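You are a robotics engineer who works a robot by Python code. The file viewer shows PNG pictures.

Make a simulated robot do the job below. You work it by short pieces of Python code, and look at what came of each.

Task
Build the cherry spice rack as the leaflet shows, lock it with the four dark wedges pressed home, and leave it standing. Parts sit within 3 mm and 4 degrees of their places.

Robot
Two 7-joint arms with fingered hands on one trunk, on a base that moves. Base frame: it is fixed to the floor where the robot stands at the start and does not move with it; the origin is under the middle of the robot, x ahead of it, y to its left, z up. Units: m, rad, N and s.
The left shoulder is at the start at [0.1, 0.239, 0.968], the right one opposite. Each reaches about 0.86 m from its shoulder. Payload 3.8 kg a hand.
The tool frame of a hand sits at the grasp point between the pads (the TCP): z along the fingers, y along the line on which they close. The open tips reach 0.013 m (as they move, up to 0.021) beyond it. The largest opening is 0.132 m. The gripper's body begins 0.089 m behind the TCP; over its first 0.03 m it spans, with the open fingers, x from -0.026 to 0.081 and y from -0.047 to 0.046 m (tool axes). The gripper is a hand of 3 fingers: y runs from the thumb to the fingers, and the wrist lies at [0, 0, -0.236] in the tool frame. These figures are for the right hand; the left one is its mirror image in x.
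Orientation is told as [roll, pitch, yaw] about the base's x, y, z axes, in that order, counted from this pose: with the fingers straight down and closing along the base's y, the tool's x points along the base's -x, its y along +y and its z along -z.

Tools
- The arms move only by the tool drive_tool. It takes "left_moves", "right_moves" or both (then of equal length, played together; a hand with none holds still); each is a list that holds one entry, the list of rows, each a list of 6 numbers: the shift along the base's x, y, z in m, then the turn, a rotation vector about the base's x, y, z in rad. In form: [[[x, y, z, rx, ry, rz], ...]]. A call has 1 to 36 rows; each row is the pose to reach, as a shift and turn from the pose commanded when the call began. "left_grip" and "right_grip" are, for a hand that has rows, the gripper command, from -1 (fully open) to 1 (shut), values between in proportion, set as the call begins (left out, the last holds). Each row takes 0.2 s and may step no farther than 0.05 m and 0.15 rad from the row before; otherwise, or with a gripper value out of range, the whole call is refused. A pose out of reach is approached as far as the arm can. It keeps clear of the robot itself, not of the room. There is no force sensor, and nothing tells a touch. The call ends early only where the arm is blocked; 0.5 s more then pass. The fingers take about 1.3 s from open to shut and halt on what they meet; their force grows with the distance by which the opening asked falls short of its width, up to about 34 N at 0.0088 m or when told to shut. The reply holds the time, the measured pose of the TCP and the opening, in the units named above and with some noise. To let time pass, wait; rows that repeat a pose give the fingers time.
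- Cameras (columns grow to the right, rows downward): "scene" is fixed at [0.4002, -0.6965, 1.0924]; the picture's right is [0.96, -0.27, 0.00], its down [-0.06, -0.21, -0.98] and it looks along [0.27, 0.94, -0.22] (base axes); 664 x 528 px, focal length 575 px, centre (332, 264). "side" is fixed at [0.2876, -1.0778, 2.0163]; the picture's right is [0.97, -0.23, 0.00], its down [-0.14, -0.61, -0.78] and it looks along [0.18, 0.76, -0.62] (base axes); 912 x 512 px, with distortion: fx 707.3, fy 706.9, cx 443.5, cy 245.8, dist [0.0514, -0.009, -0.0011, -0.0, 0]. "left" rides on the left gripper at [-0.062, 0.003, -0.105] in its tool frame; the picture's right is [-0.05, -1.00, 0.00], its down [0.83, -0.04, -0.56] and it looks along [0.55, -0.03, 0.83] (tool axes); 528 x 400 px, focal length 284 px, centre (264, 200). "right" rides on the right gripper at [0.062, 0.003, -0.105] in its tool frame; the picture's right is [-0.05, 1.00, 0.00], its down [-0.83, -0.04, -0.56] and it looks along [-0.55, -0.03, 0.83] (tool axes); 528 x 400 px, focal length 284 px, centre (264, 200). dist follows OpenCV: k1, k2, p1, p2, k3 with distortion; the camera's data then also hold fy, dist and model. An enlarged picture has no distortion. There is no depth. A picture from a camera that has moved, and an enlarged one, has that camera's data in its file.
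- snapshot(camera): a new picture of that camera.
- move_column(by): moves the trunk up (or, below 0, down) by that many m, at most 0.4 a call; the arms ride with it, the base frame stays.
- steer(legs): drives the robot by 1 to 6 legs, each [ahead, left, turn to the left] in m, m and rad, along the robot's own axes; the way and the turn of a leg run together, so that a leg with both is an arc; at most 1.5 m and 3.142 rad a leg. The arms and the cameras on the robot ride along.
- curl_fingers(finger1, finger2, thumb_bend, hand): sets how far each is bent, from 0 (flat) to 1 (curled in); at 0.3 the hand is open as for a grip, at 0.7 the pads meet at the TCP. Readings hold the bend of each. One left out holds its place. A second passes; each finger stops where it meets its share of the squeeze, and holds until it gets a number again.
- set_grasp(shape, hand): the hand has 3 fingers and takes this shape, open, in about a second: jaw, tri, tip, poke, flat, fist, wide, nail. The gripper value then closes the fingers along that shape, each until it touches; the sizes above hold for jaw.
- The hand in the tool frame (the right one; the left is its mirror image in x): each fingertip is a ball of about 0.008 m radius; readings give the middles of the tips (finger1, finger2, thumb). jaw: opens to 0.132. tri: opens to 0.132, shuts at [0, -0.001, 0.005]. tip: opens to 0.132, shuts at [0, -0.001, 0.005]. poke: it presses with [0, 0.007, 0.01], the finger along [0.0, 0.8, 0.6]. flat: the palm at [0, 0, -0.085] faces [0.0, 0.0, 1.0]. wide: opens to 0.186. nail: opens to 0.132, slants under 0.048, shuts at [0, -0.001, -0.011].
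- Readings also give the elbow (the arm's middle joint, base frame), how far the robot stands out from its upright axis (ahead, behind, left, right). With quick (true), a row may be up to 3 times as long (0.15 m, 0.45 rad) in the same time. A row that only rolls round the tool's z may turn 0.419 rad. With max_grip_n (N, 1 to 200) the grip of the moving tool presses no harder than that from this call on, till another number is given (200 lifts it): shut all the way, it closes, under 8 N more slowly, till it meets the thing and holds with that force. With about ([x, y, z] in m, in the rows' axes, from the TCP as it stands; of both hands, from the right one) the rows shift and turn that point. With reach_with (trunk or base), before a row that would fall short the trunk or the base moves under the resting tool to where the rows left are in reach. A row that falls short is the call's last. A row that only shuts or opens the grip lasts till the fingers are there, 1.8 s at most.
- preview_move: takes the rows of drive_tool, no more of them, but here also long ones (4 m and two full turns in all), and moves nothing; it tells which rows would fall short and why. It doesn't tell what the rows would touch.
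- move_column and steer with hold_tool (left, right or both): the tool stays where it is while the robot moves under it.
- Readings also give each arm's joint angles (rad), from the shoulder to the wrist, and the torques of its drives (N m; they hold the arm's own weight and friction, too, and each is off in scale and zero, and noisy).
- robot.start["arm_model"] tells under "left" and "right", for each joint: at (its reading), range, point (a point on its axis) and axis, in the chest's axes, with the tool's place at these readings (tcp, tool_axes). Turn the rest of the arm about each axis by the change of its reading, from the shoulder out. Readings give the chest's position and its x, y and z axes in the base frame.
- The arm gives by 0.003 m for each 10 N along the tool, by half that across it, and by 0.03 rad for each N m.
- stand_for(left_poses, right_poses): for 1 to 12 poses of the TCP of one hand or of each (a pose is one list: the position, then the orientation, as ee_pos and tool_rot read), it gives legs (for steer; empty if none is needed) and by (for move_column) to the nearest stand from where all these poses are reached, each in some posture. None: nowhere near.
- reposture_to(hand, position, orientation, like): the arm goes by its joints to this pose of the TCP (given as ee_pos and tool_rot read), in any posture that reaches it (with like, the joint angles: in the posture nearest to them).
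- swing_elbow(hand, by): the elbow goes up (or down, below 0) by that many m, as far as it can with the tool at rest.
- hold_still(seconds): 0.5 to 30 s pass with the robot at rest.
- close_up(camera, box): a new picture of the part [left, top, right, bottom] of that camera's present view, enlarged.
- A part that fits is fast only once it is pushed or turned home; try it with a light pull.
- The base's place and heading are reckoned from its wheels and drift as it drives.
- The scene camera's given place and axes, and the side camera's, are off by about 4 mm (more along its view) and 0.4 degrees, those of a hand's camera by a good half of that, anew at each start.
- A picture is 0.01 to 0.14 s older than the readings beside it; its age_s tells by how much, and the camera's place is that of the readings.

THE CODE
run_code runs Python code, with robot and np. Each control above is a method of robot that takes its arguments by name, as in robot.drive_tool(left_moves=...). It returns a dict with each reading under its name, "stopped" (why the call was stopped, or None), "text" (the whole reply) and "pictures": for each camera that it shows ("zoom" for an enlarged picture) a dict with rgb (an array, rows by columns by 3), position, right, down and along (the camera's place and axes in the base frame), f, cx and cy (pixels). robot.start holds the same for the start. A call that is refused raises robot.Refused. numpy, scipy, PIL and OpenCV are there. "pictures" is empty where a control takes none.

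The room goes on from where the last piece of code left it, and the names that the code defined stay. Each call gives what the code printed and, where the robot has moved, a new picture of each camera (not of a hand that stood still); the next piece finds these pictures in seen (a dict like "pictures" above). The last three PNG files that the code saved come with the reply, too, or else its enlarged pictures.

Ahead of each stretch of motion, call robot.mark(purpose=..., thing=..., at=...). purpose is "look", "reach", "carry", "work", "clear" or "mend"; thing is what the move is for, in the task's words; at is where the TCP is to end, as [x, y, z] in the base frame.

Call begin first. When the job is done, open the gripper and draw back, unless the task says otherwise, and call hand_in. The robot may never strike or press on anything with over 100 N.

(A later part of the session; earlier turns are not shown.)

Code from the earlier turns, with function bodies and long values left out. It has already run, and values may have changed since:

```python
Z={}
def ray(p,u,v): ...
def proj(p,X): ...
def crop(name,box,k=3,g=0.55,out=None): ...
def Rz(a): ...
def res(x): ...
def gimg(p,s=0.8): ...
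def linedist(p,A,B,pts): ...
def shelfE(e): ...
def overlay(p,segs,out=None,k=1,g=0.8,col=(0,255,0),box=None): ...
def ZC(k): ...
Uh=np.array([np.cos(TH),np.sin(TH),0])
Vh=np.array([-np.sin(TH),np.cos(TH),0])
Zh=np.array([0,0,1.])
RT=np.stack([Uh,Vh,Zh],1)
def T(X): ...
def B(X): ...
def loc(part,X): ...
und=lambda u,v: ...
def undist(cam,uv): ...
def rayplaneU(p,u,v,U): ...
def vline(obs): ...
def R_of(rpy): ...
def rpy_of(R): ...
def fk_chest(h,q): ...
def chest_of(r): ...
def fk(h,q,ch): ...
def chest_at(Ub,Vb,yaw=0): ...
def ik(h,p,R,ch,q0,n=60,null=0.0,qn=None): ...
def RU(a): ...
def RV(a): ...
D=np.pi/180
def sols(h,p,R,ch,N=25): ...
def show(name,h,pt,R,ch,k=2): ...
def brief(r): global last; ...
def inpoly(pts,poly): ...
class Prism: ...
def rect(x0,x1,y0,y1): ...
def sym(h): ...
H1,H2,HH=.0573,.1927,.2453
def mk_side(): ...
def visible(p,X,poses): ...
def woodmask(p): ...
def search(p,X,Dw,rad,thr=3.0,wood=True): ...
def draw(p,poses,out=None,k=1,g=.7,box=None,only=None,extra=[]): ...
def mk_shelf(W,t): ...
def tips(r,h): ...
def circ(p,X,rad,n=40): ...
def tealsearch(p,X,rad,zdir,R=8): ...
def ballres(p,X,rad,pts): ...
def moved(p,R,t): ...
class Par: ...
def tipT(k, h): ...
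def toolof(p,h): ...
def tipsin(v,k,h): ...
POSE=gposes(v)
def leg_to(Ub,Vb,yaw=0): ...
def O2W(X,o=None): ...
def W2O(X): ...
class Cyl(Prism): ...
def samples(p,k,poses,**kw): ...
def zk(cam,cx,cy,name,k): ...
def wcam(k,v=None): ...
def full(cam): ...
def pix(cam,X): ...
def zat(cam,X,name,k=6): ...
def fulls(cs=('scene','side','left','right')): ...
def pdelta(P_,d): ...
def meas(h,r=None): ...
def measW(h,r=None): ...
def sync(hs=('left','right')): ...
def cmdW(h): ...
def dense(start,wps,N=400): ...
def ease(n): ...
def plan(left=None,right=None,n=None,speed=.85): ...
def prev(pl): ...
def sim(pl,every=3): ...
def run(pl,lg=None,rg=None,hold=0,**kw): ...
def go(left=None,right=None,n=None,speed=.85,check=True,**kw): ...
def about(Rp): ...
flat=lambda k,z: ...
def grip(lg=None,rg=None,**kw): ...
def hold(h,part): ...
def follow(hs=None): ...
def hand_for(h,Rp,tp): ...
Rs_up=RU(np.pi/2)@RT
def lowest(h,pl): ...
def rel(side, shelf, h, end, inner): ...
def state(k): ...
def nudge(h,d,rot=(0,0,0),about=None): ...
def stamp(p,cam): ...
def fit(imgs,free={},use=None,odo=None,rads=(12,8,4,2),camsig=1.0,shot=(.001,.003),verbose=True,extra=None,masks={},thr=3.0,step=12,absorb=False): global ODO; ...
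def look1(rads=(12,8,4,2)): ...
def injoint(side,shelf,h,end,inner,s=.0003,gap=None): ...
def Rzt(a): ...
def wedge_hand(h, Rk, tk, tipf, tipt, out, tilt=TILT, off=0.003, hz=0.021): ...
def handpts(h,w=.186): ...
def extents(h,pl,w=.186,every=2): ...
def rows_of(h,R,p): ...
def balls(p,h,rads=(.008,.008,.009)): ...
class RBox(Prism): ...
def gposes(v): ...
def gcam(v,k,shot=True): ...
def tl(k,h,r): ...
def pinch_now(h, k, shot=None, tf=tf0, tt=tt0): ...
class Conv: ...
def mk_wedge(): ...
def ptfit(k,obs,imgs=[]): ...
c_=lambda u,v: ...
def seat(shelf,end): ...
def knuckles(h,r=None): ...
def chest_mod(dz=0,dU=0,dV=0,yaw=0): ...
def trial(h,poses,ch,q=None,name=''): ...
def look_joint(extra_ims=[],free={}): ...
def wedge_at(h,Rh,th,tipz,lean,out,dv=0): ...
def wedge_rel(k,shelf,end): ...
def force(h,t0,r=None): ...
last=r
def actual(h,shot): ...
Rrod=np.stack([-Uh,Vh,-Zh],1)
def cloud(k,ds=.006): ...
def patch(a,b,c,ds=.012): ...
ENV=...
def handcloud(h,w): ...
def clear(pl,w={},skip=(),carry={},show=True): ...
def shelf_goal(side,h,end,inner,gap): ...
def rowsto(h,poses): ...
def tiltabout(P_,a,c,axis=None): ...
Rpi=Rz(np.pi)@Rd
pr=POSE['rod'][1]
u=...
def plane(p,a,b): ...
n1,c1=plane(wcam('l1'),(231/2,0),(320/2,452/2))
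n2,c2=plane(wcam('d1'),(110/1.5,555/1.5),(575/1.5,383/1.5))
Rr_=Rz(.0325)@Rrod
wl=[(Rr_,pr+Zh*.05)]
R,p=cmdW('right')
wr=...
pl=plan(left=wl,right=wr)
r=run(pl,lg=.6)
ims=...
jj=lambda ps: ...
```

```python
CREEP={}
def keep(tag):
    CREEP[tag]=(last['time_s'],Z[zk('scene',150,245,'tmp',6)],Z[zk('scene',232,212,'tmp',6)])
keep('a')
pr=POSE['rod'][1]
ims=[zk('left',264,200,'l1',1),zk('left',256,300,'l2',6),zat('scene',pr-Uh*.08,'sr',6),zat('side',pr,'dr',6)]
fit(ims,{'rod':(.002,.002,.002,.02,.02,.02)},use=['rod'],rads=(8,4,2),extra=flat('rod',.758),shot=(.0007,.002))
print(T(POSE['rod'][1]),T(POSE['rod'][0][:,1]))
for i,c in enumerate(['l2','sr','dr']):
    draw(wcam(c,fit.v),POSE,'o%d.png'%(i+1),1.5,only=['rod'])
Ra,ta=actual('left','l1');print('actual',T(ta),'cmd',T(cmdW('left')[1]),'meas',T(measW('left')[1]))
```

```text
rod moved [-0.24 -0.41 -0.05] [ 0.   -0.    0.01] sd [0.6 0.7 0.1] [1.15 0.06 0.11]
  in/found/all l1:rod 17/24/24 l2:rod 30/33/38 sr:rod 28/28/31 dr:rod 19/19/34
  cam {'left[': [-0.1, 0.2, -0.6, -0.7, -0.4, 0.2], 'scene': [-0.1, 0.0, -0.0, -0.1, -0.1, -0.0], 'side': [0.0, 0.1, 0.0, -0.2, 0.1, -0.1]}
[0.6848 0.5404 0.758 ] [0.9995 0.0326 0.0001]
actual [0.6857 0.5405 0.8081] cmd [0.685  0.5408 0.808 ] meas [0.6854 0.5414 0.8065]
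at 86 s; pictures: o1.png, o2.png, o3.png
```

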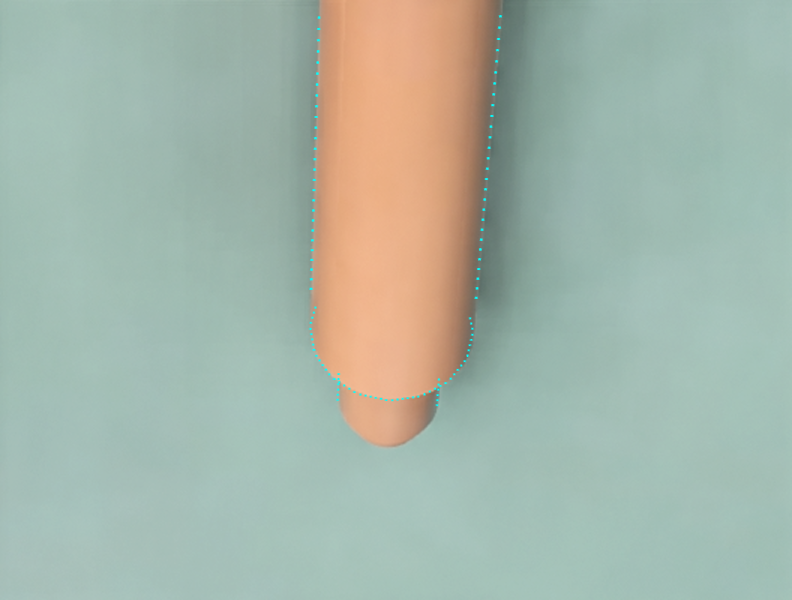

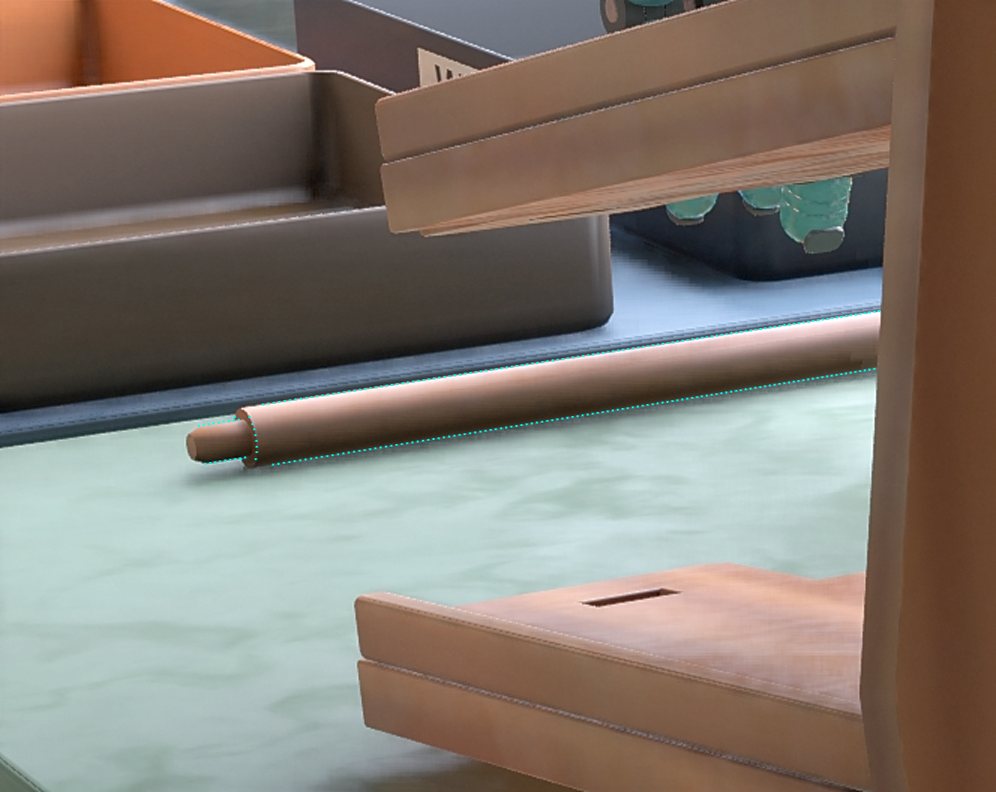

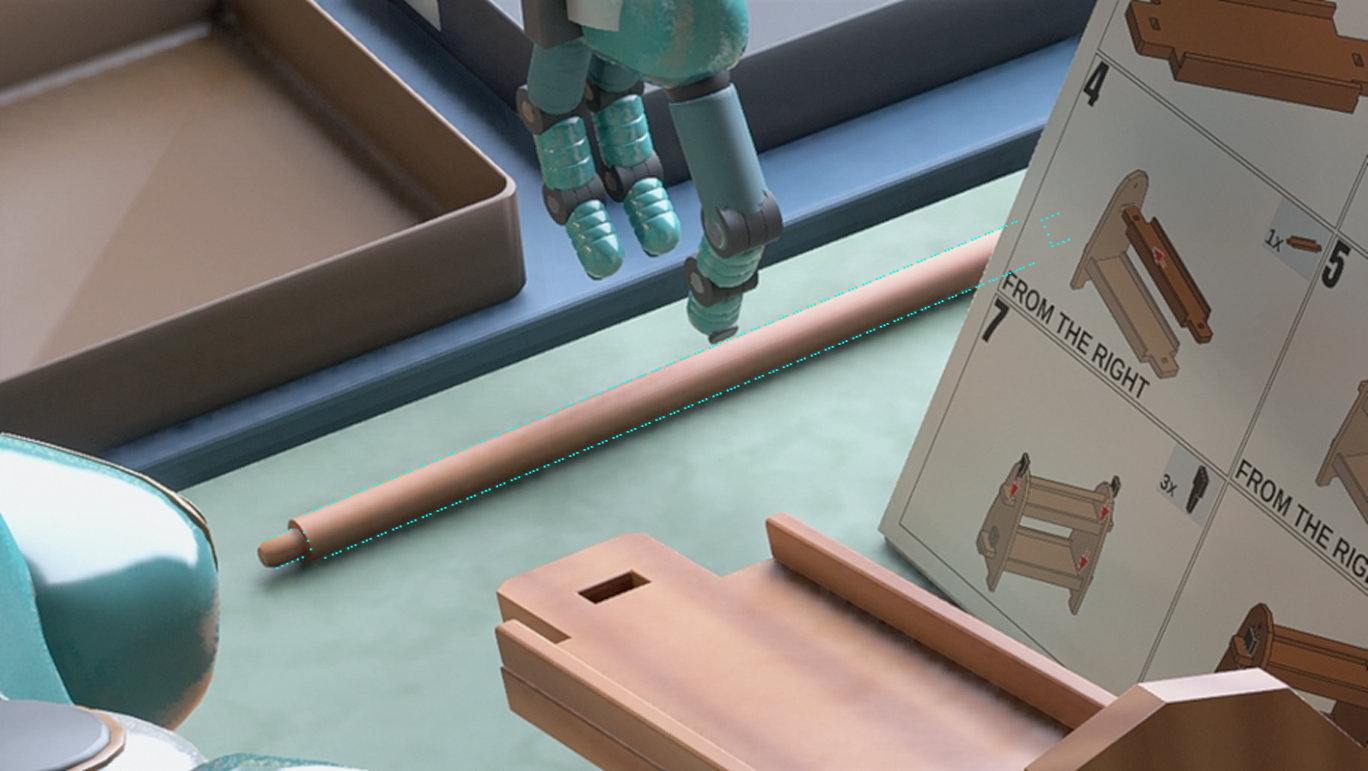

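```python
pr=POSE['rod'][1];pg=pr+Zh*.0054+Vh*.0005
robot.mark(purpose='reach',thing='rod',at=W2O(pg).tolist())
t0=np.array(last['left_joint torques'])
r=go(left=[(Rr_,pg)],n=5,lg=.68);force('left',t0)
r=grip(lg=1,max_grip_n=9);force('left',t0)
fulls()
ims=[zk('left',264,200,'l1',1),zk('left',264,175,'l2',3),zat('scene',pr-Uh*.04,'sr',6),zat('side',pr,'dr',6)]
for i,c in enumerate(['l2','sr','dr']):
    draw(wcam(c),POSE,'o%d.png'%(i+1),1.5,only=['rod'])
```

```text
5 rows: every row is in reach
t 87.1 stopped None
  l T [0.6825 0.5445 0.7647] w 0.0297 q [ 1.06  1.   -0.93  1.04 -1.8   1.35 -1.32] elb [0.393 0.577 1.074]
  r T [ 0.6644 -0.431   0.931 ] w 0.1423 q [ 1.59  1.38 -1.66  0.98  1.94 -1.34  0.41] elb [ 0.377 -0.372  1.225]
   left lag mm [-1.1  1.2  1.4] deg [ 0.11  0.   -0.22]
  force by left hand ~ [ 1.   0.3 -3.7]
t 87.8 stopped None
  l T [0.6848 0.543  0.7639] w 0.017 q [ 1.06  1.   -0.93  1.04 -1.8   1.35 -1.33] elb [0.393 0.577 1.074]
  r T [ 0.6644 -0.431   0.9305] w 0.1423 q [ 1.59  1.38 -1.66  0.98  1.94 -1.34  0.41] elb [ 0.375 -0.37   1.225]
   left [[-0.0112, 0.0163, 0.0048], [0.0115, 0.017, 0.0048], [0.0, -0.0166, 0.0033]] [0.65, 0.65, 0.65]
  force by left hand ~ [-0.3  1.3 -3.1]
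at 88 s; pictures: scene, left, side, o1.png, o2.png, o3.png
```

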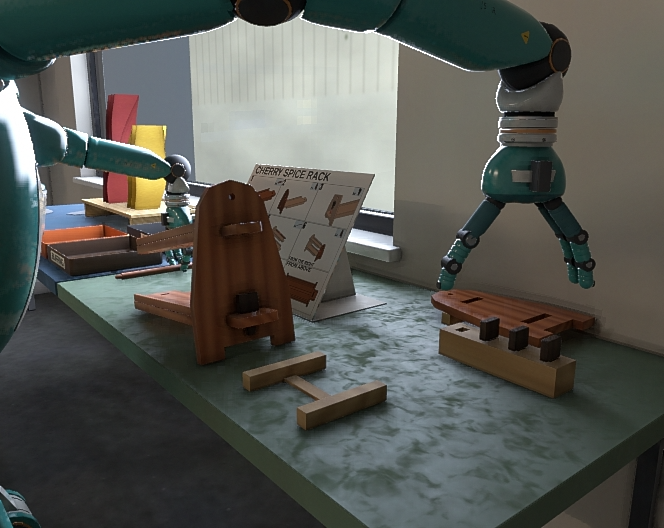

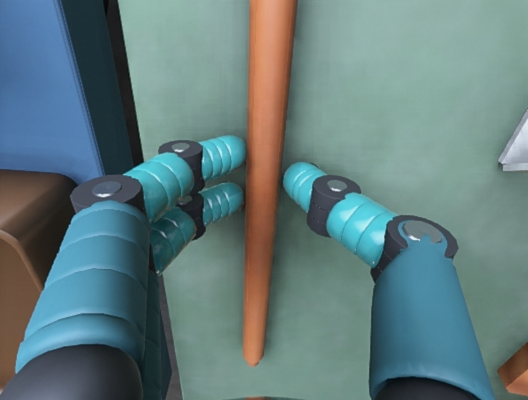

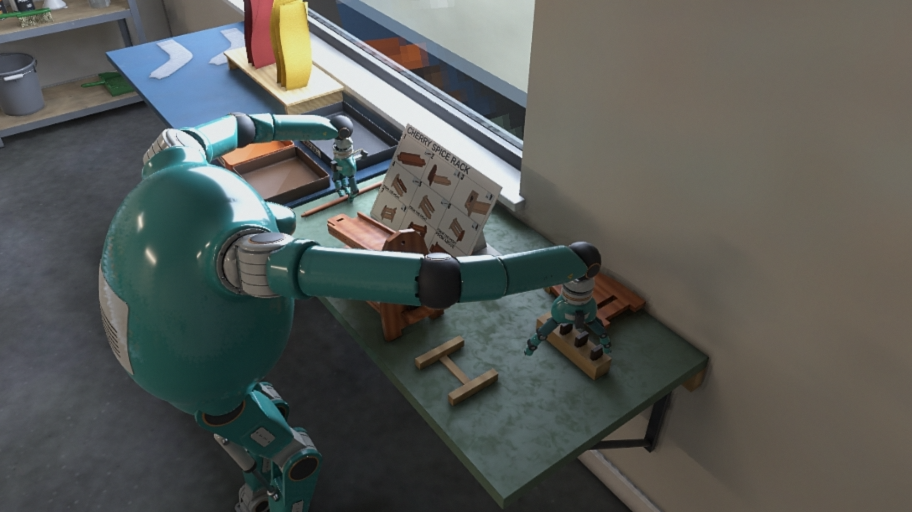

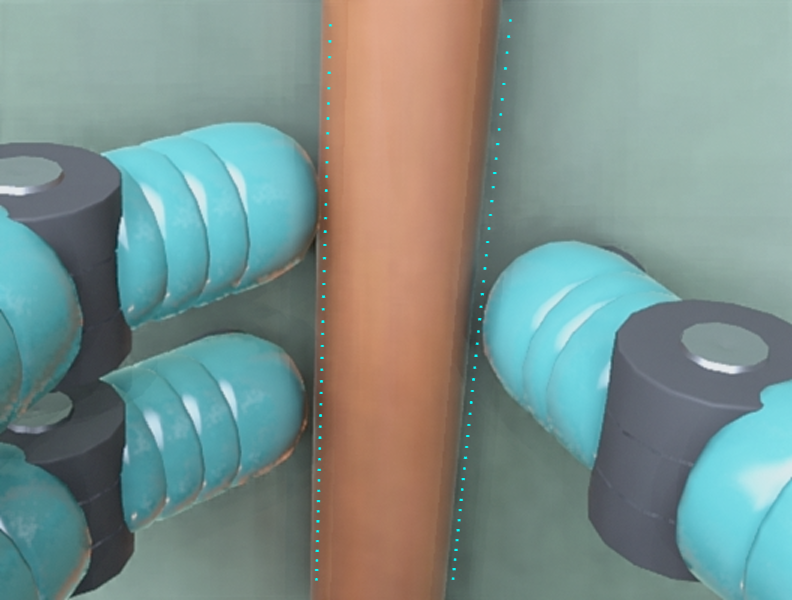

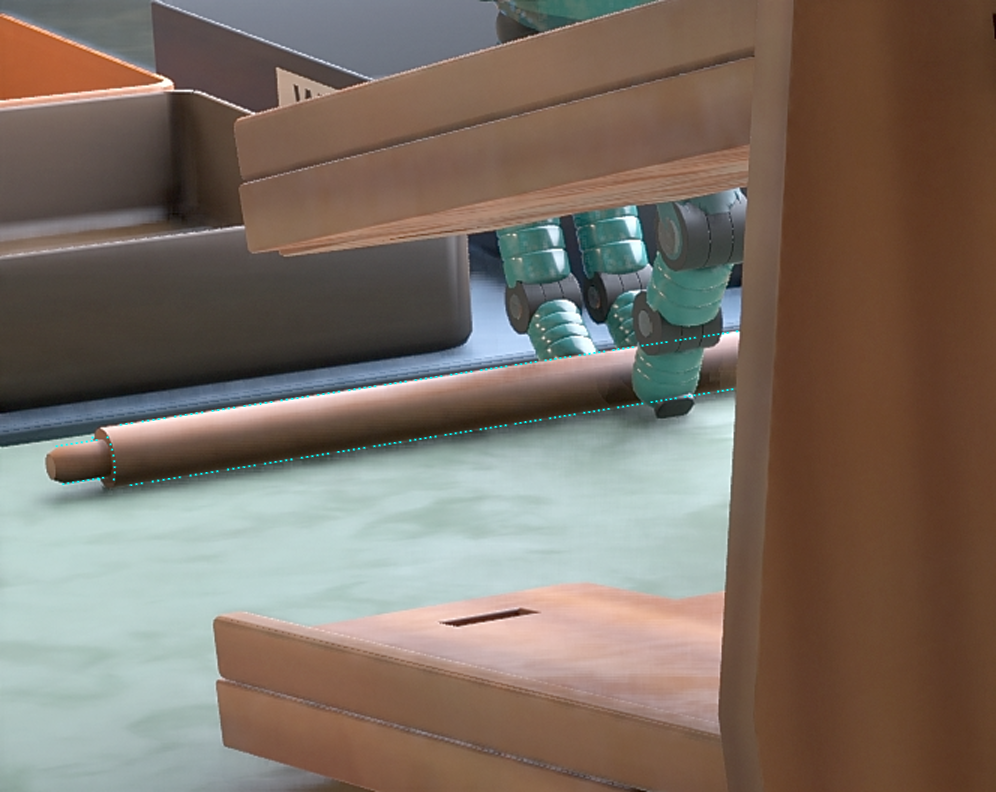

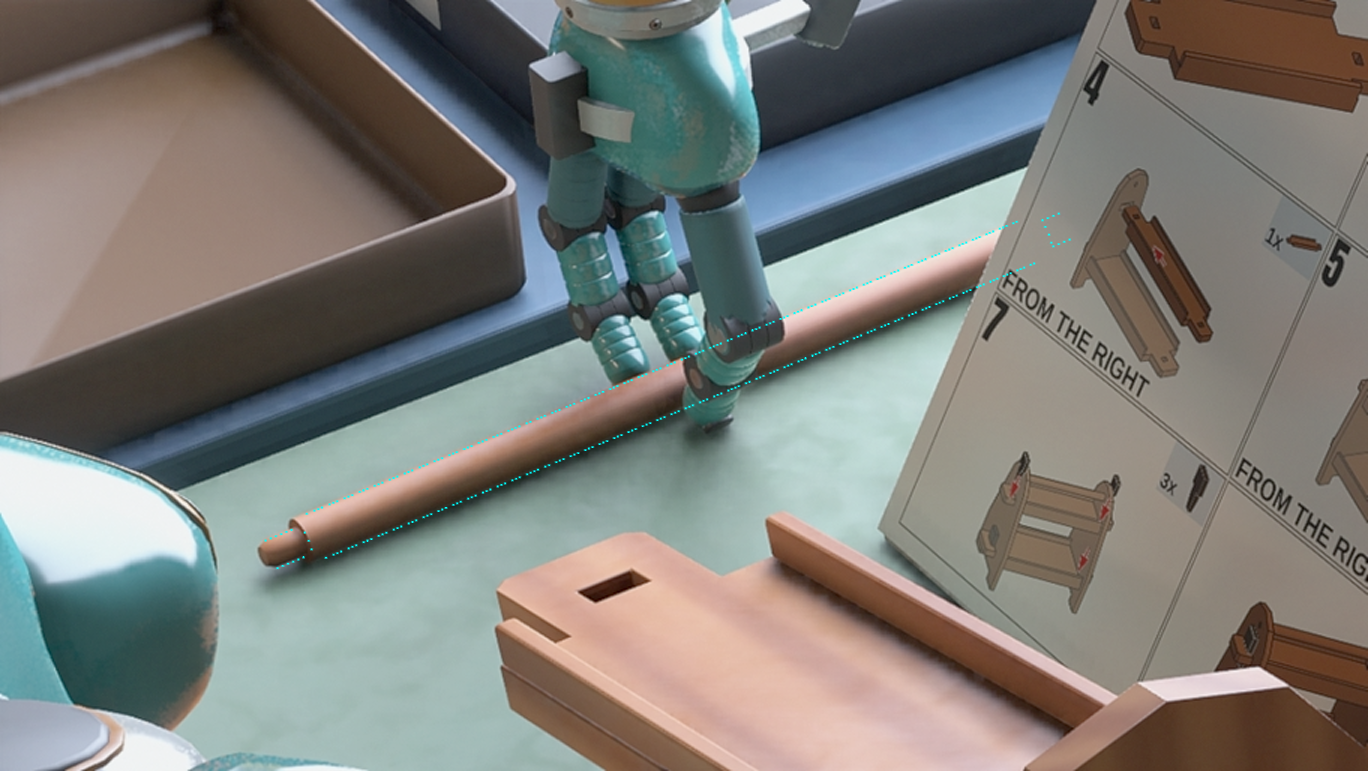

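```python
r=robot.snapshot(camera='left');print(r['time_s'],r.get('left_grip_width'),r.get('left_fingertips'),r.get('left_bend'))
zk('left',264,175,'l2',6);crop('l2',(0,0,528,400),2,.8,'o1.png')
zat('scene',pr,'sr',6);u=proj(wcam('sr'),pr)[0].astype(int);crop('sr',(u[0]-90,u[1]-90,u[0]+70,u[1]+40),6,.6,'o2.png')
zat('side',pr,'dr',6);u=proj(wcam('dr'),pr)[0].astype(int);crop('dr',(u[0]-90,u[1]-90,u[0]+70,u[1]+50),6,.6,'o3.png')
```

```text
Traceback (most recent call last):
  File "code87", line 2, in <module>
    r=robot.snapshot(camera='left');print(r['time_s'],r.get('left_grip_width'),r.get('left_fingertips'),r.get('left_bend'))
                                          ~^^^^^^^^^^
KeyError: 'time_s'
at 88 s; pictures: none, as the robot has not moved
```

```python
zk('left',264,175,'l2',6);crop('l2',(0,0,528,400),2,.8,'o1.png')
zat('scene',pr,'sr',6);u=proj(wcam('sr'),pr)[0].astype(int);crop('sr',(u[0]-90,u[1]-90,u[0]+70,u[1]+40),6,.6,'o2.png')
zat('side',pr,'dr',6);u=proj(wcam('dr'),pr)[0].astype(int);crop('dr',(u[0]-90,u[1]-90,u[0]+70,u[1]+50),6,.6,'o3.png')
```

```text
at 88 s; pictures: o1.png, o2.png, o3.png
```

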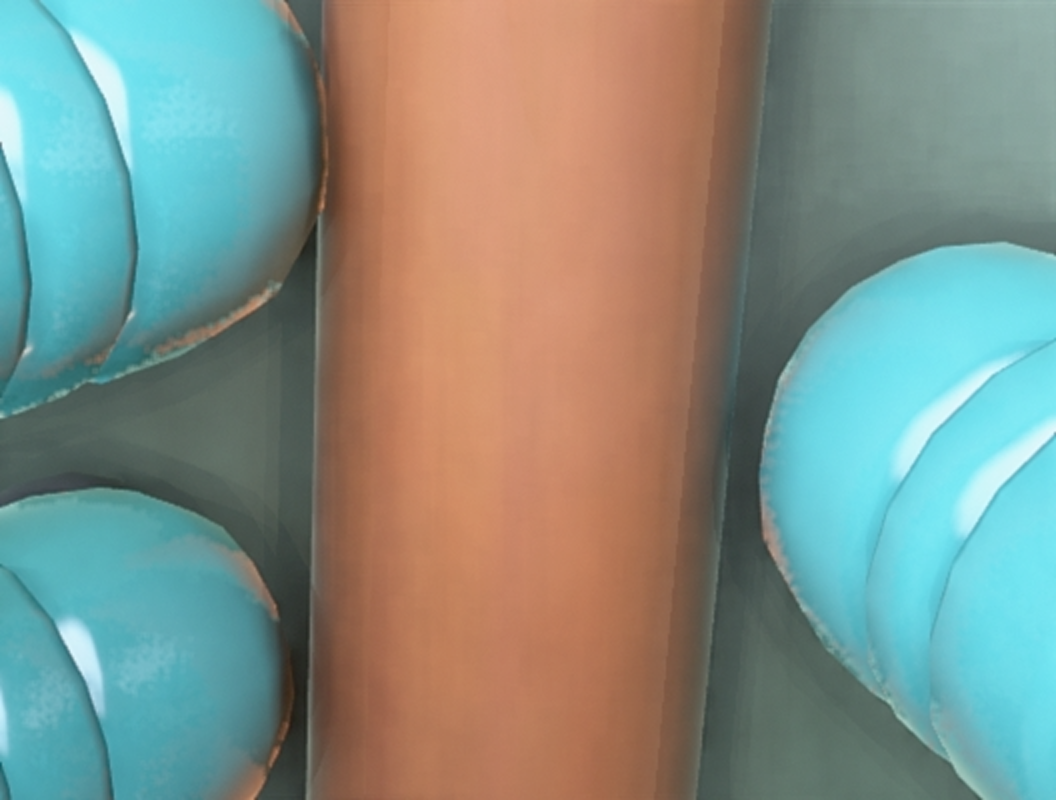

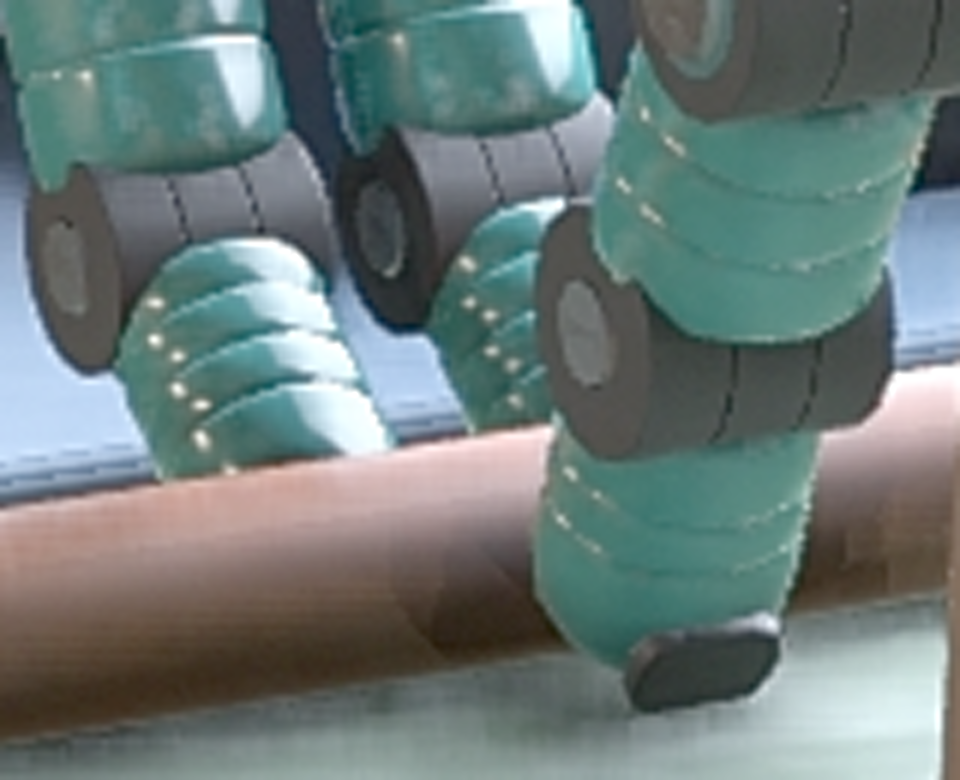

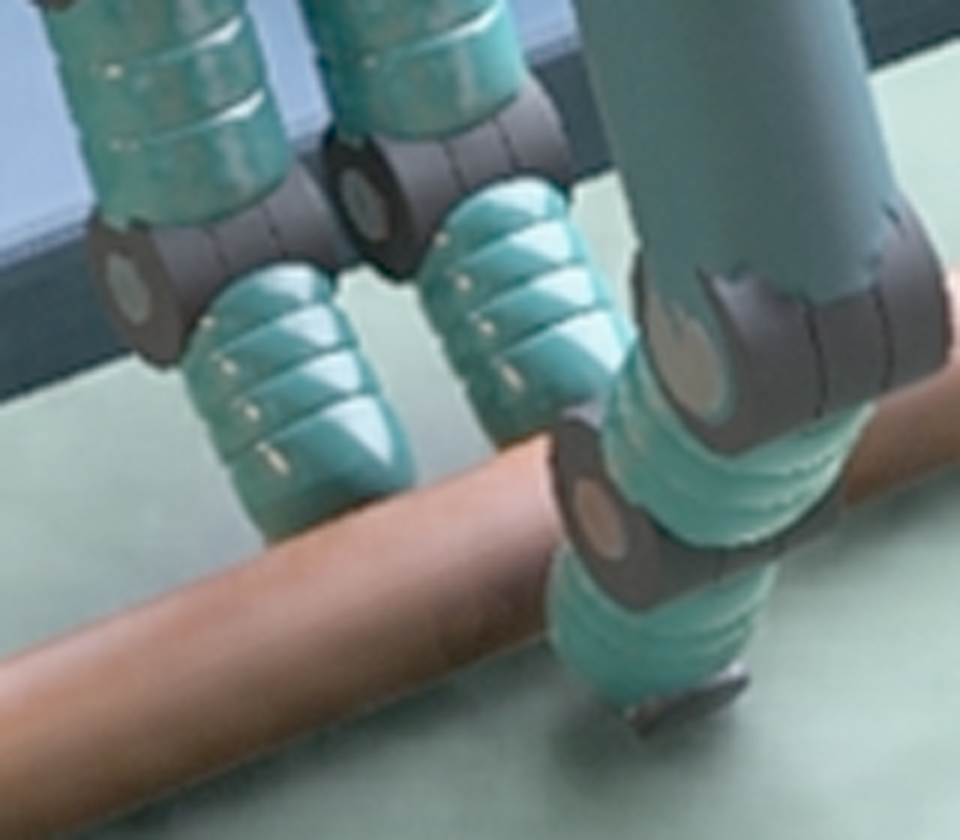

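```python
r=grip(lg=1,max_grip_n=16);force('left',t0)
fulls(('left',))
zk('left',264,175,'l2',6);crop('l2',(0,0,528,400),2,.8,'o1.png')
```

```text
t 88.6 stopped None
  l T [0.685  0.5427 0.7634] w 0.0121 q [ 1.05  1.   -0.93  1.04 -1.8   1.35 -1.33] elb [0.397 0.575 1.074]
  r T [ 0.6644 -0.4311  0.9305] w 0.1423 q [ 1.59  1.38 -1.66  0.98  1.94 -1.34  0.41] elb [ 0.375 -0.37   1.225]
   left [[-0.012, 0.0137, 0.005], [0.0128, 0.013, 0.0052], [0.0, -0.0141, 0.0039]] [0.67, 0.67, 0.67]
  force by left hand ~ [ 0.6  0.9 -4.1]
at 89 s; pictures: scene, side, o1.png
```

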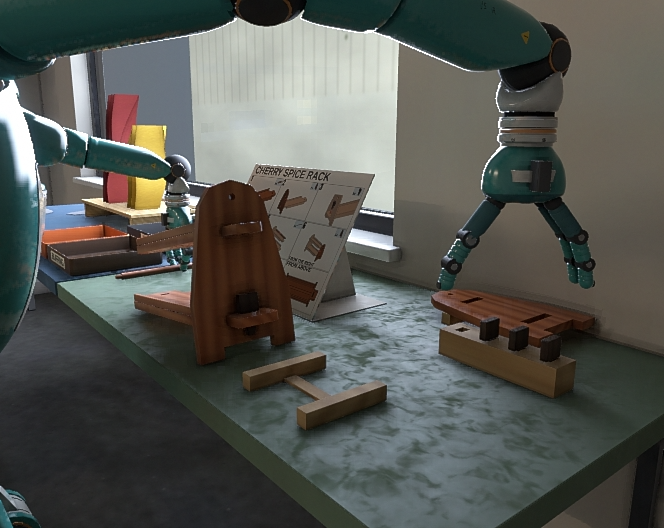

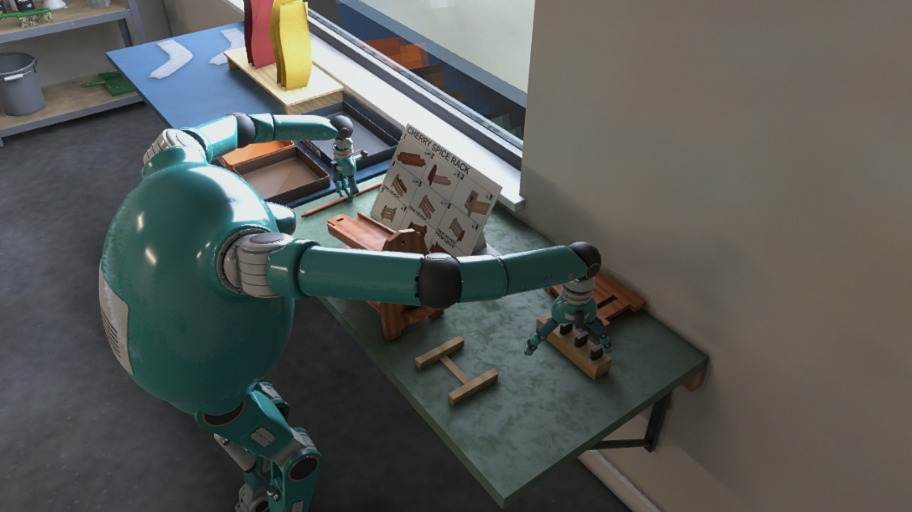

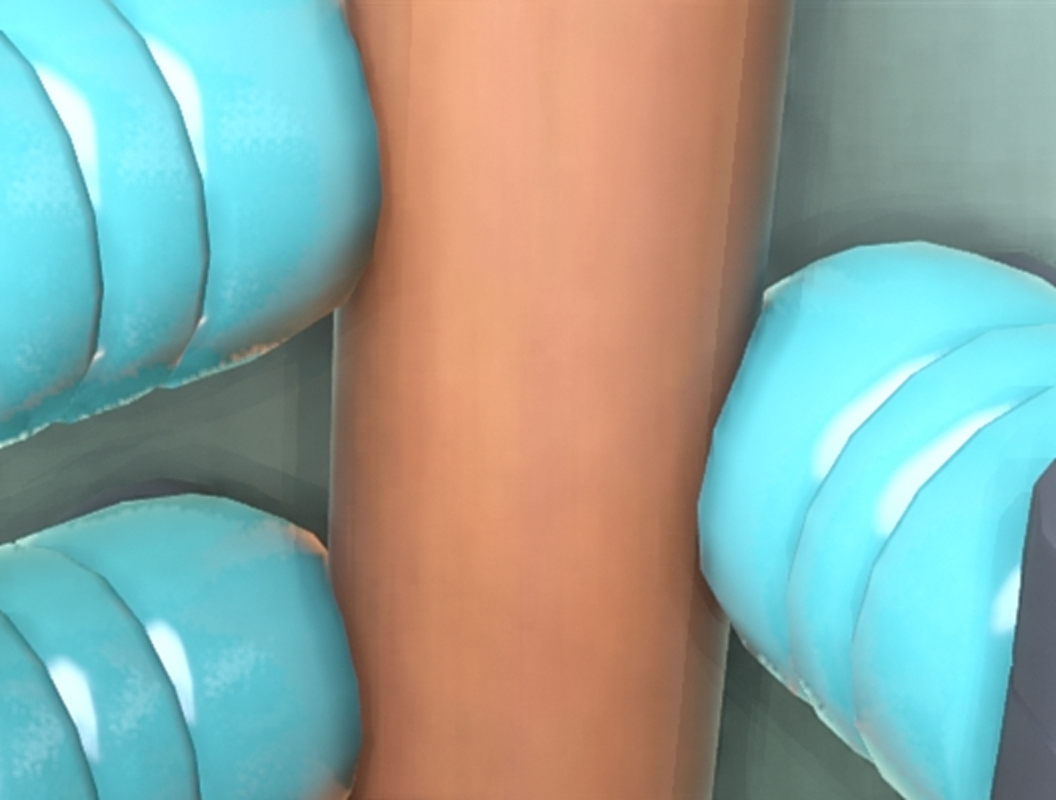

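```python
hold('left','rod')
R,p=cmdW('left')
robot.mark(purpose='carry',thing='rod',at=W2O(B([.54,.18,.96])).tolist())
r=run(rowsto('left',[(R,p+Zh*z) for z in(.005,.014,.027,.04)]))
follow();fulls();pr=POSE['rod'][1];print(r['left_fingertips'])
ims=[zk('left',264,200,'l1',1),zk('left',255,350,'l2',6),zat('scene',pr-Uh*.07,'sr',6),zat('side',pr,'dr',6)]
fit(ims,{'rod':(.002,.002,.002,.02,.02,.02)},use=['rod'],rads=(10,6,3,2),shot=(.0007,.002))
Ra,ta=actual('left','l1');print('rod in hand',(Ra.T@(POSE['rod'][1]-ta)*1e3).round(1),(Ra.T@POSE['rod'][0][:,1]).round(4))
for i,c in enumerate(['l1','sr','dr']):
    draw(wcam(c,fit.v),POSE,'o%d.png'%(i+1),1.5,only=['rod'])
```

```text
t 89.9 stopped None
  l T [0.6852 0.5443 0.8031] w 0.0122 q [ 1.09  1.06 -0.92  1.12 -1.77  1.41 -1.29] elb [0.392 0.59  1.091]
  r T [ 0.6647 -0.4309  0.9309] w 0.1423 q [ 1.59  1.38 -1.66  0.98  1.94 -1.34  0.41] elb [ 0.379 -0.372  1.226]
   left lag mm [ 1.5  1.  -0.2] deg [-0.06 -0.06 -0.22]
[[-0.012, 0.0137, 0.005], [0.0128, 0.013, 0.0052], [0.0, -0.0141, 0.0039]]
  rod moved [ 0.61  0.47 -1.5 ] [ 0.03  0.39 -0.35] sd [0.6 0.7 0.6] [1.07 0.1  0.11]
  in/found/all l1:rod 22/22/24 l2:rod 38/38/44 sr:rod 25/26/28 dr:rod 19/21/34
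  cam {'left[': [-0.2, 0.5, -0.4, -0.9, -0.5, 0.5], 'scene': [0.0, 0.1, 0.0, -0.1, 0.1, -0.0], 'side': [0.1, 0.1, 0.0, -0.3, 0.2, -0.1]}
rod in hand [ 0.8 -0.1  6.5] [-1.     -0.0041  0.0055]
at 90 s; pictures: scene, left, side, o1.png, o2.png, o3.png
```

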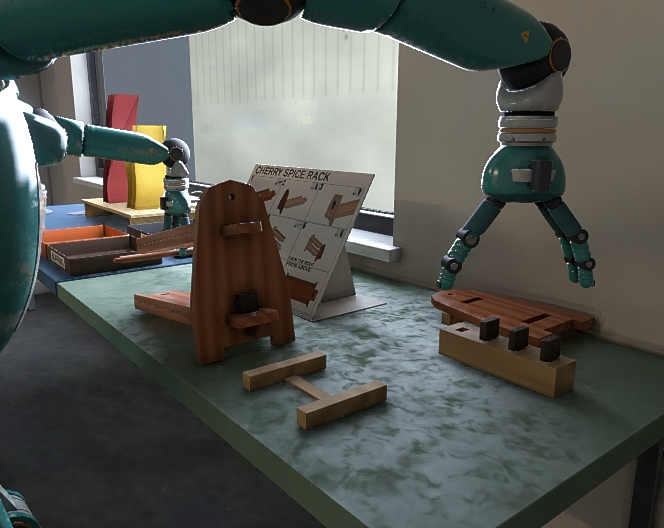

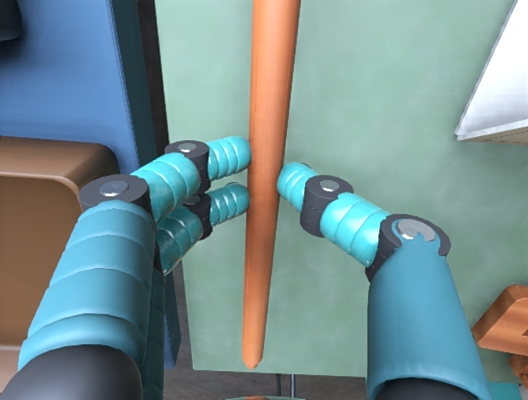

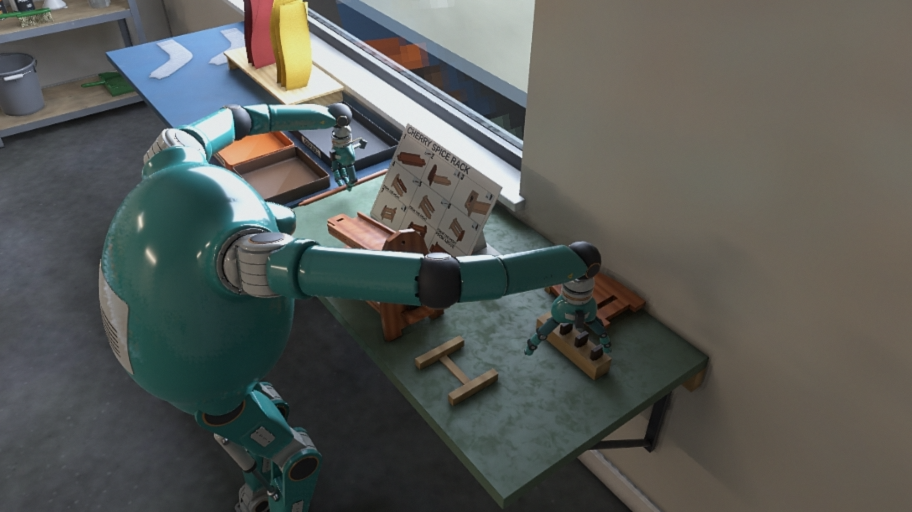

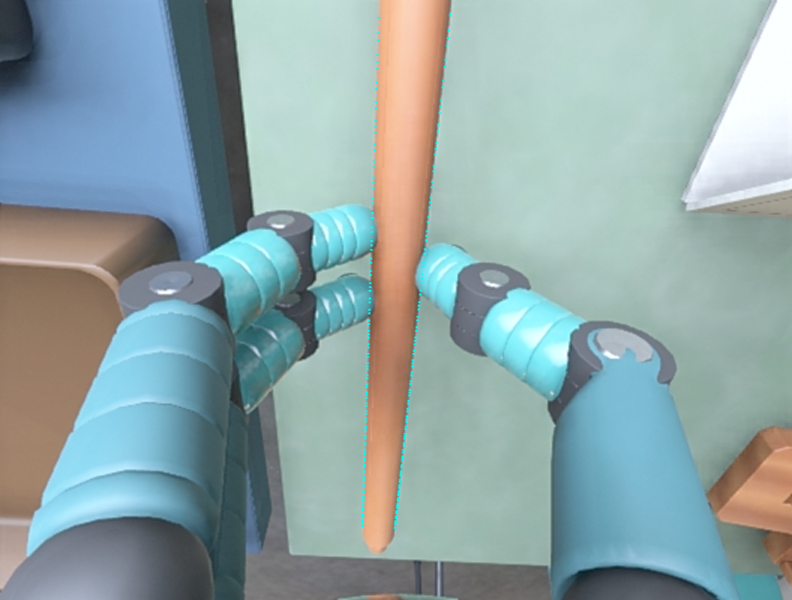

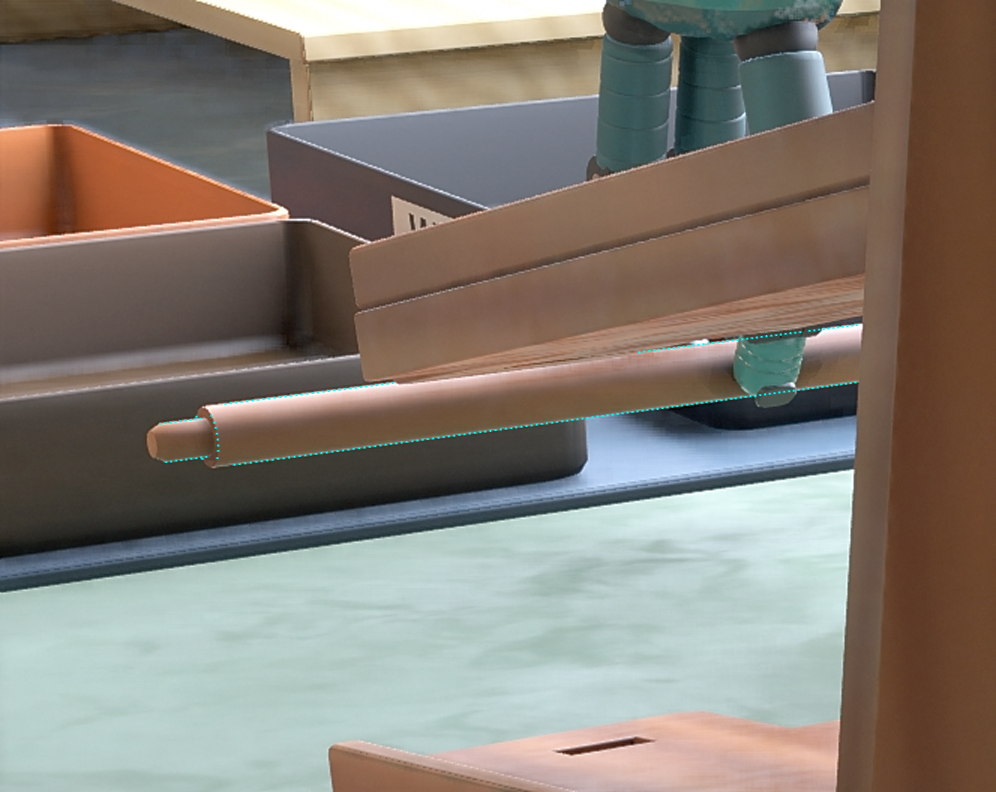

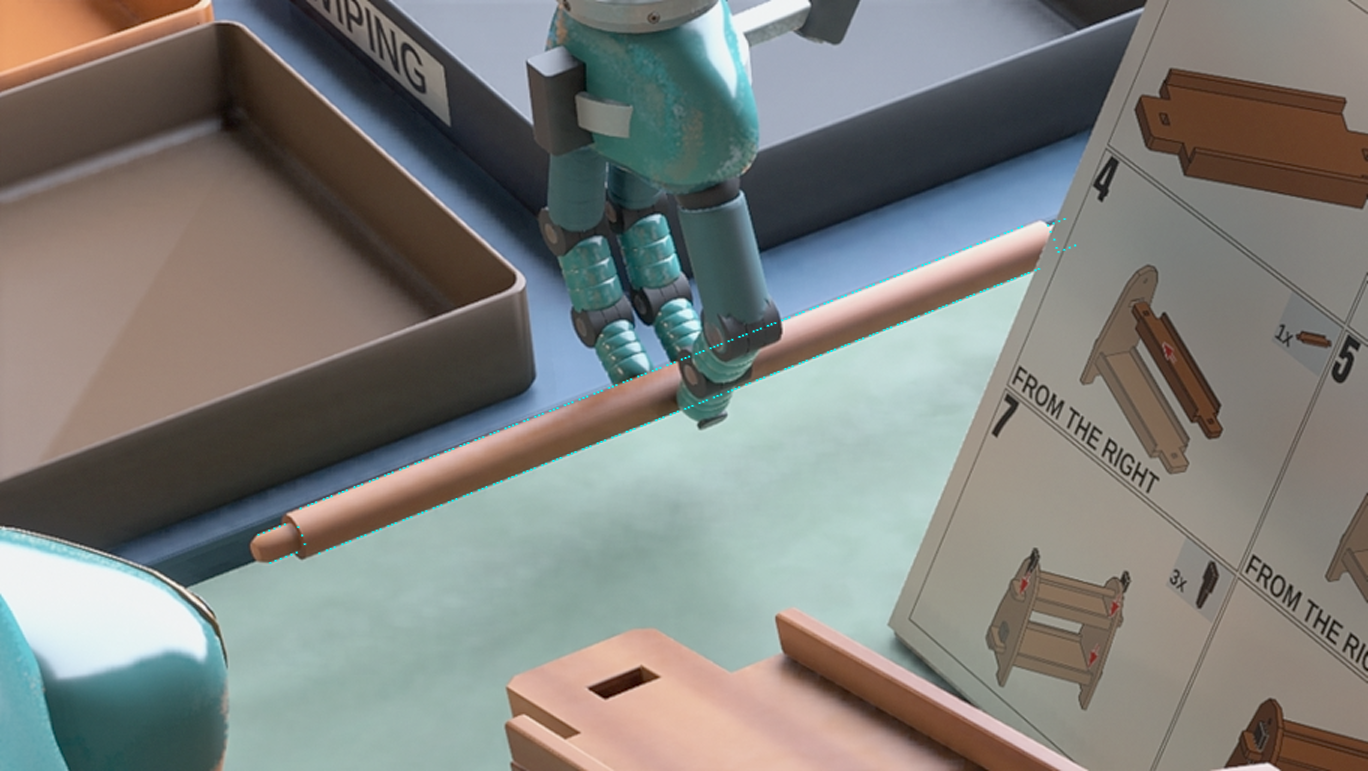

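```python
hold('left','rod')
def rod_goal(gap,dx=0,dy=0,droop=0):
    Rs,ts=POSE['s1'];Rg=Rs@Rs_up.T@RT;hole=ts+Rs@[dx*1e-3,HH+dy*1e-3,-.0075];c=ts+Rs@[dx*1e-3,HH+dy*1e-3,0]
    return tiltabout((Rg,hole+Rg[:,1]*(.165+gap*1e-3)),-droop,c)
def rod_rel(side='s1',end=-1,inner=-1):
    Rs,ts=POSE[side];Rr,tr=POSE['rod'];e=Rs.T@(tr+Rr@[0,end*.165,0]-ts);d=Rs.T@Rr[:,1]
    print('  peg tip vs hole: across %.2f up %.2f gap %.2f mm; axis across %.2f up %.2f deg'%(e[0]*1e3,(e[1]-HH)*1e3,(inner*e[2]-.0075)*1e3,d[0]/D,d[1]/D));return e
R,p=cmdW('left');Rg,pg=hand_for('left',*rod_goal(6))
print(T(pg),T(Rg[:,0]),T(Rg[:,2]))
wl=[(Rz(12*D)@R,B([.655,.53,.88])),(Rz(60*D)@RV(0)@R,B([.575,.40,.965])),(Rg,hand_for('left',*rod_goal(70))[1]+Zh*.012),(Rg,pg)]
pl=plan(left=wl,speed=.8);prev(pl);clear(pl,{'left':.016});sim(pl,4)
```

```text
[0.5396 0.1784 0.9653] [ 0.0015 -0.9831  0.1829] [-0.0002 -0.1829 -0.9831]
17 rows: every row is in reach
   l hand 50 72 99 116 126 136 138 126 113 100 90 72 62 55 47 41 38n
   l arm 158 175 198 211 225 238 252 265 277 288 286 279 272 265 256 244 234
   l rod 52 76 90 102 98 85 78 68 62 57 54 53 53 55 49 22s1 9s1
   end q [ 1.62  0.93 -1.22  2.01 -1.49  1.38  1.42] elb [0.46 0.51 1.2 ] err 0.0000
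   l 0 [ 1.09  1.1  -0.93  1.18 -1.75  1.42 -1.23] elb [0.39 0.59 1.1 ] err 0.0000
   l 4 [ 1.19  1.32 -0.95  1.58 -1.6   1.54 -0.58] elb [0.36 0.63 1.16] err 0.0000
   l 8 [ 1.34  1.37 -1.03  1.88 -1.51  1.57  0.2 ] elb [0.36 0.63 1.2 ] err 0.0000
   l 12 [ 1.47  1.22 -1.12  2.05 -1.45  1.47  1.  ] elb [0.41 0.59 1.2 ] err 0.0000
   l 16 [ 1.62  0.93 -1.22  2.01 -1.49  1.38  1.42] elb [0.46 0.51 1.2 ] err 0.0000
at 90 s; pictures: scene, side
```

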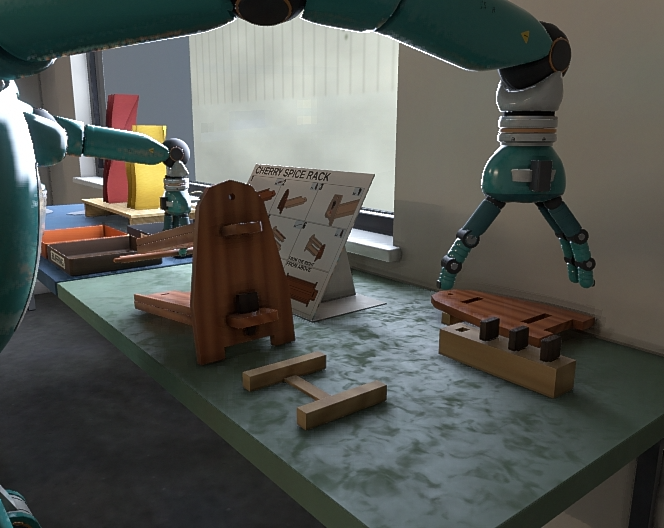

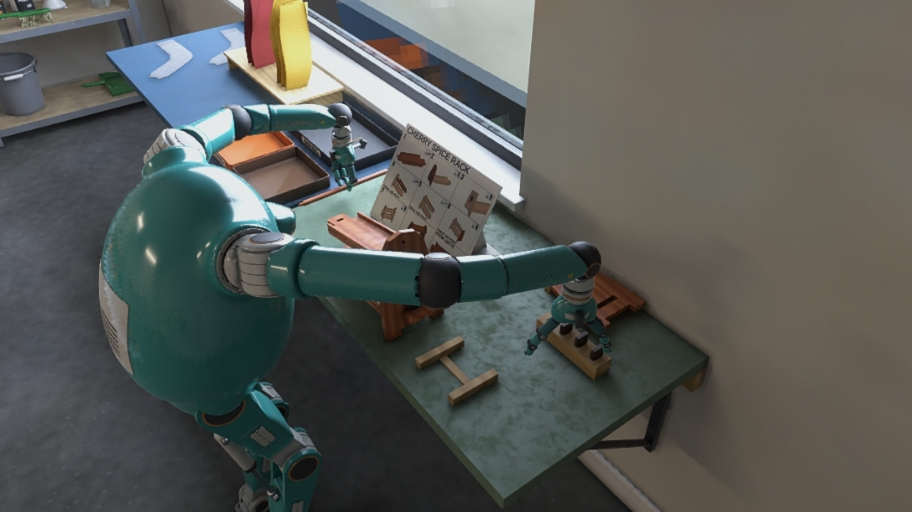

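```python
Rg,pg=hand_for('left',*rod_goal(7));wl[-1]=(Rg,pg)
pl=plan(left=wl,speed=.8)
robot.mark(purpose='carry',thing='rod',at=W2O(pg).tolist())
r=run(pl);follow();fulls();print(r['left_fingertips'])
def look_rod(rads=(12,8,4,2),ex=None,show=True):
    hole=POSE['s1'][1]+POSE['s1'][0]@[0,HH,-.0075]
    ims=[zk('left',264,200,'l1',1),zk('left',255,345,'l2',4),zat('scene',hole+Vh*.06,'sr',6),zat('scene',POSE['rod'][1]+Vh*.08,'sc',6),zat('side',hole+Vh*.03,'dr',6),zat('scene',POSE['s1'][1]+Zh*.14,'sa',2.8)]
    fit(ims,{'rod':(.003,.003,.003,.02,.02,.02),'s1':(.001,.005),'n':(.001,.005)},use=['rod','s1','n'],rads=rads,shot=(.001,.003),extra=lambda ps:list(injoint('s1','n',H2,-1,-1)(ps))+(list(ex(ps)) if ex else []))
    Ra,ta=actual('left','l1');print('  rod in hand',(Ra.T@(POSE['rod'][1]-ta)*1e3).round(1),(Ra.T@POSE['rod'][0][:,1]).round(4));rod_rel();state('s1');rel('s1','n',H2,-1,-1)
    if show:
        for i,c in enumerate(['l2','sr','dr']):draw(wcam(c,fit.v),POSE,'o%d.png'%(i+1),2 if i==0 else 1.5,only=['rod','s1','n'])
look_rod()
```

```text
t 93.6 stopped None
  l T [0.5404 0.1817 0.9649] w 0.0121 q [ 1.36  0.8  -0.87  2.   -1.65  1.68  1.42] elb [0.461 0.501 1.117]
  r T [ 0.6647 -0.4308  0.9308] w 0.1423 q [ 1.59  1.38 -1.66  0.98  1.94 -1.34  0.42] elb [ 0.379 -0.372  1.226]
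   left lag mm [ 0.3  0.5 -0.2] deg [ 0.11 -0.02  0.02]
[[-0.012, 0.0137, 0.005], [0.0128, 0.013, 0.0052], [0.0, -0.0141, 0.0039]]
  rod moved [-0.6   0.53  1.18] [ 0.03 -0.    0.01] sd [0.4 0.6 0.4] [0.05 1.13 0.22]
  s1 moved [-0.21 -0.3   0.17] [-0.11  0.04  0.05] sd [0.5 0.5 0.4] [0.11 0.07 0.1 ]
  n moved [ 0.12  0.94 -0.3 ] [-0.02  0.03 -0.02] sd [0.4 0.5 0.4] [0.03 0.08 0.07]
  in/found/all l1:rod 20/21/24 l1:s1 22/24/27 l2:rod 31/32/34 l2:s1 41/50/55 l2:n 4/4/12 sr:rod 11/11/17 sr:s1 79/104/124 sr:n 49/56/65 sc:rod 20/22/27 sc:s1 44/51/55 sc:n 19/19/19 dr:rod 17/20/34 dr:s1 44/50/95 dr:n 38/41/88 sa:rod 12/13/17 sa:s1 107/117/149 sa:n 49/64/67
  cam {'left[': [0.5, 0.2, 0.3, -0.6, 0.6, -0.3], 'scene': [-0.0, 0.0, -0.1, 0.0, 0.0, -0.0], 'side': [0.0, 0.0, -0.0, 0.0, -0.1, -0.0]}
  rod in hand [-1.  -0.3  5.8] [-0.9999 -0.0051  0.0064]
  peg tip vs hole: across -0.49 up 1.11 gap 7.13 mm; axis across 0.05 up 0.14 deg
   s1 [ 0.5385 -0.0443  0.7516] [-11.04   0.06  -0.2 ]
  tenon end vs slot: across -0.09  up 2.22  gap -53.30 mm; turn about U,V,Z [-2.81  0.05 -0.07]
at 94 s; pictures: scene, left, side, o1.png, o2.png, o3.png
```

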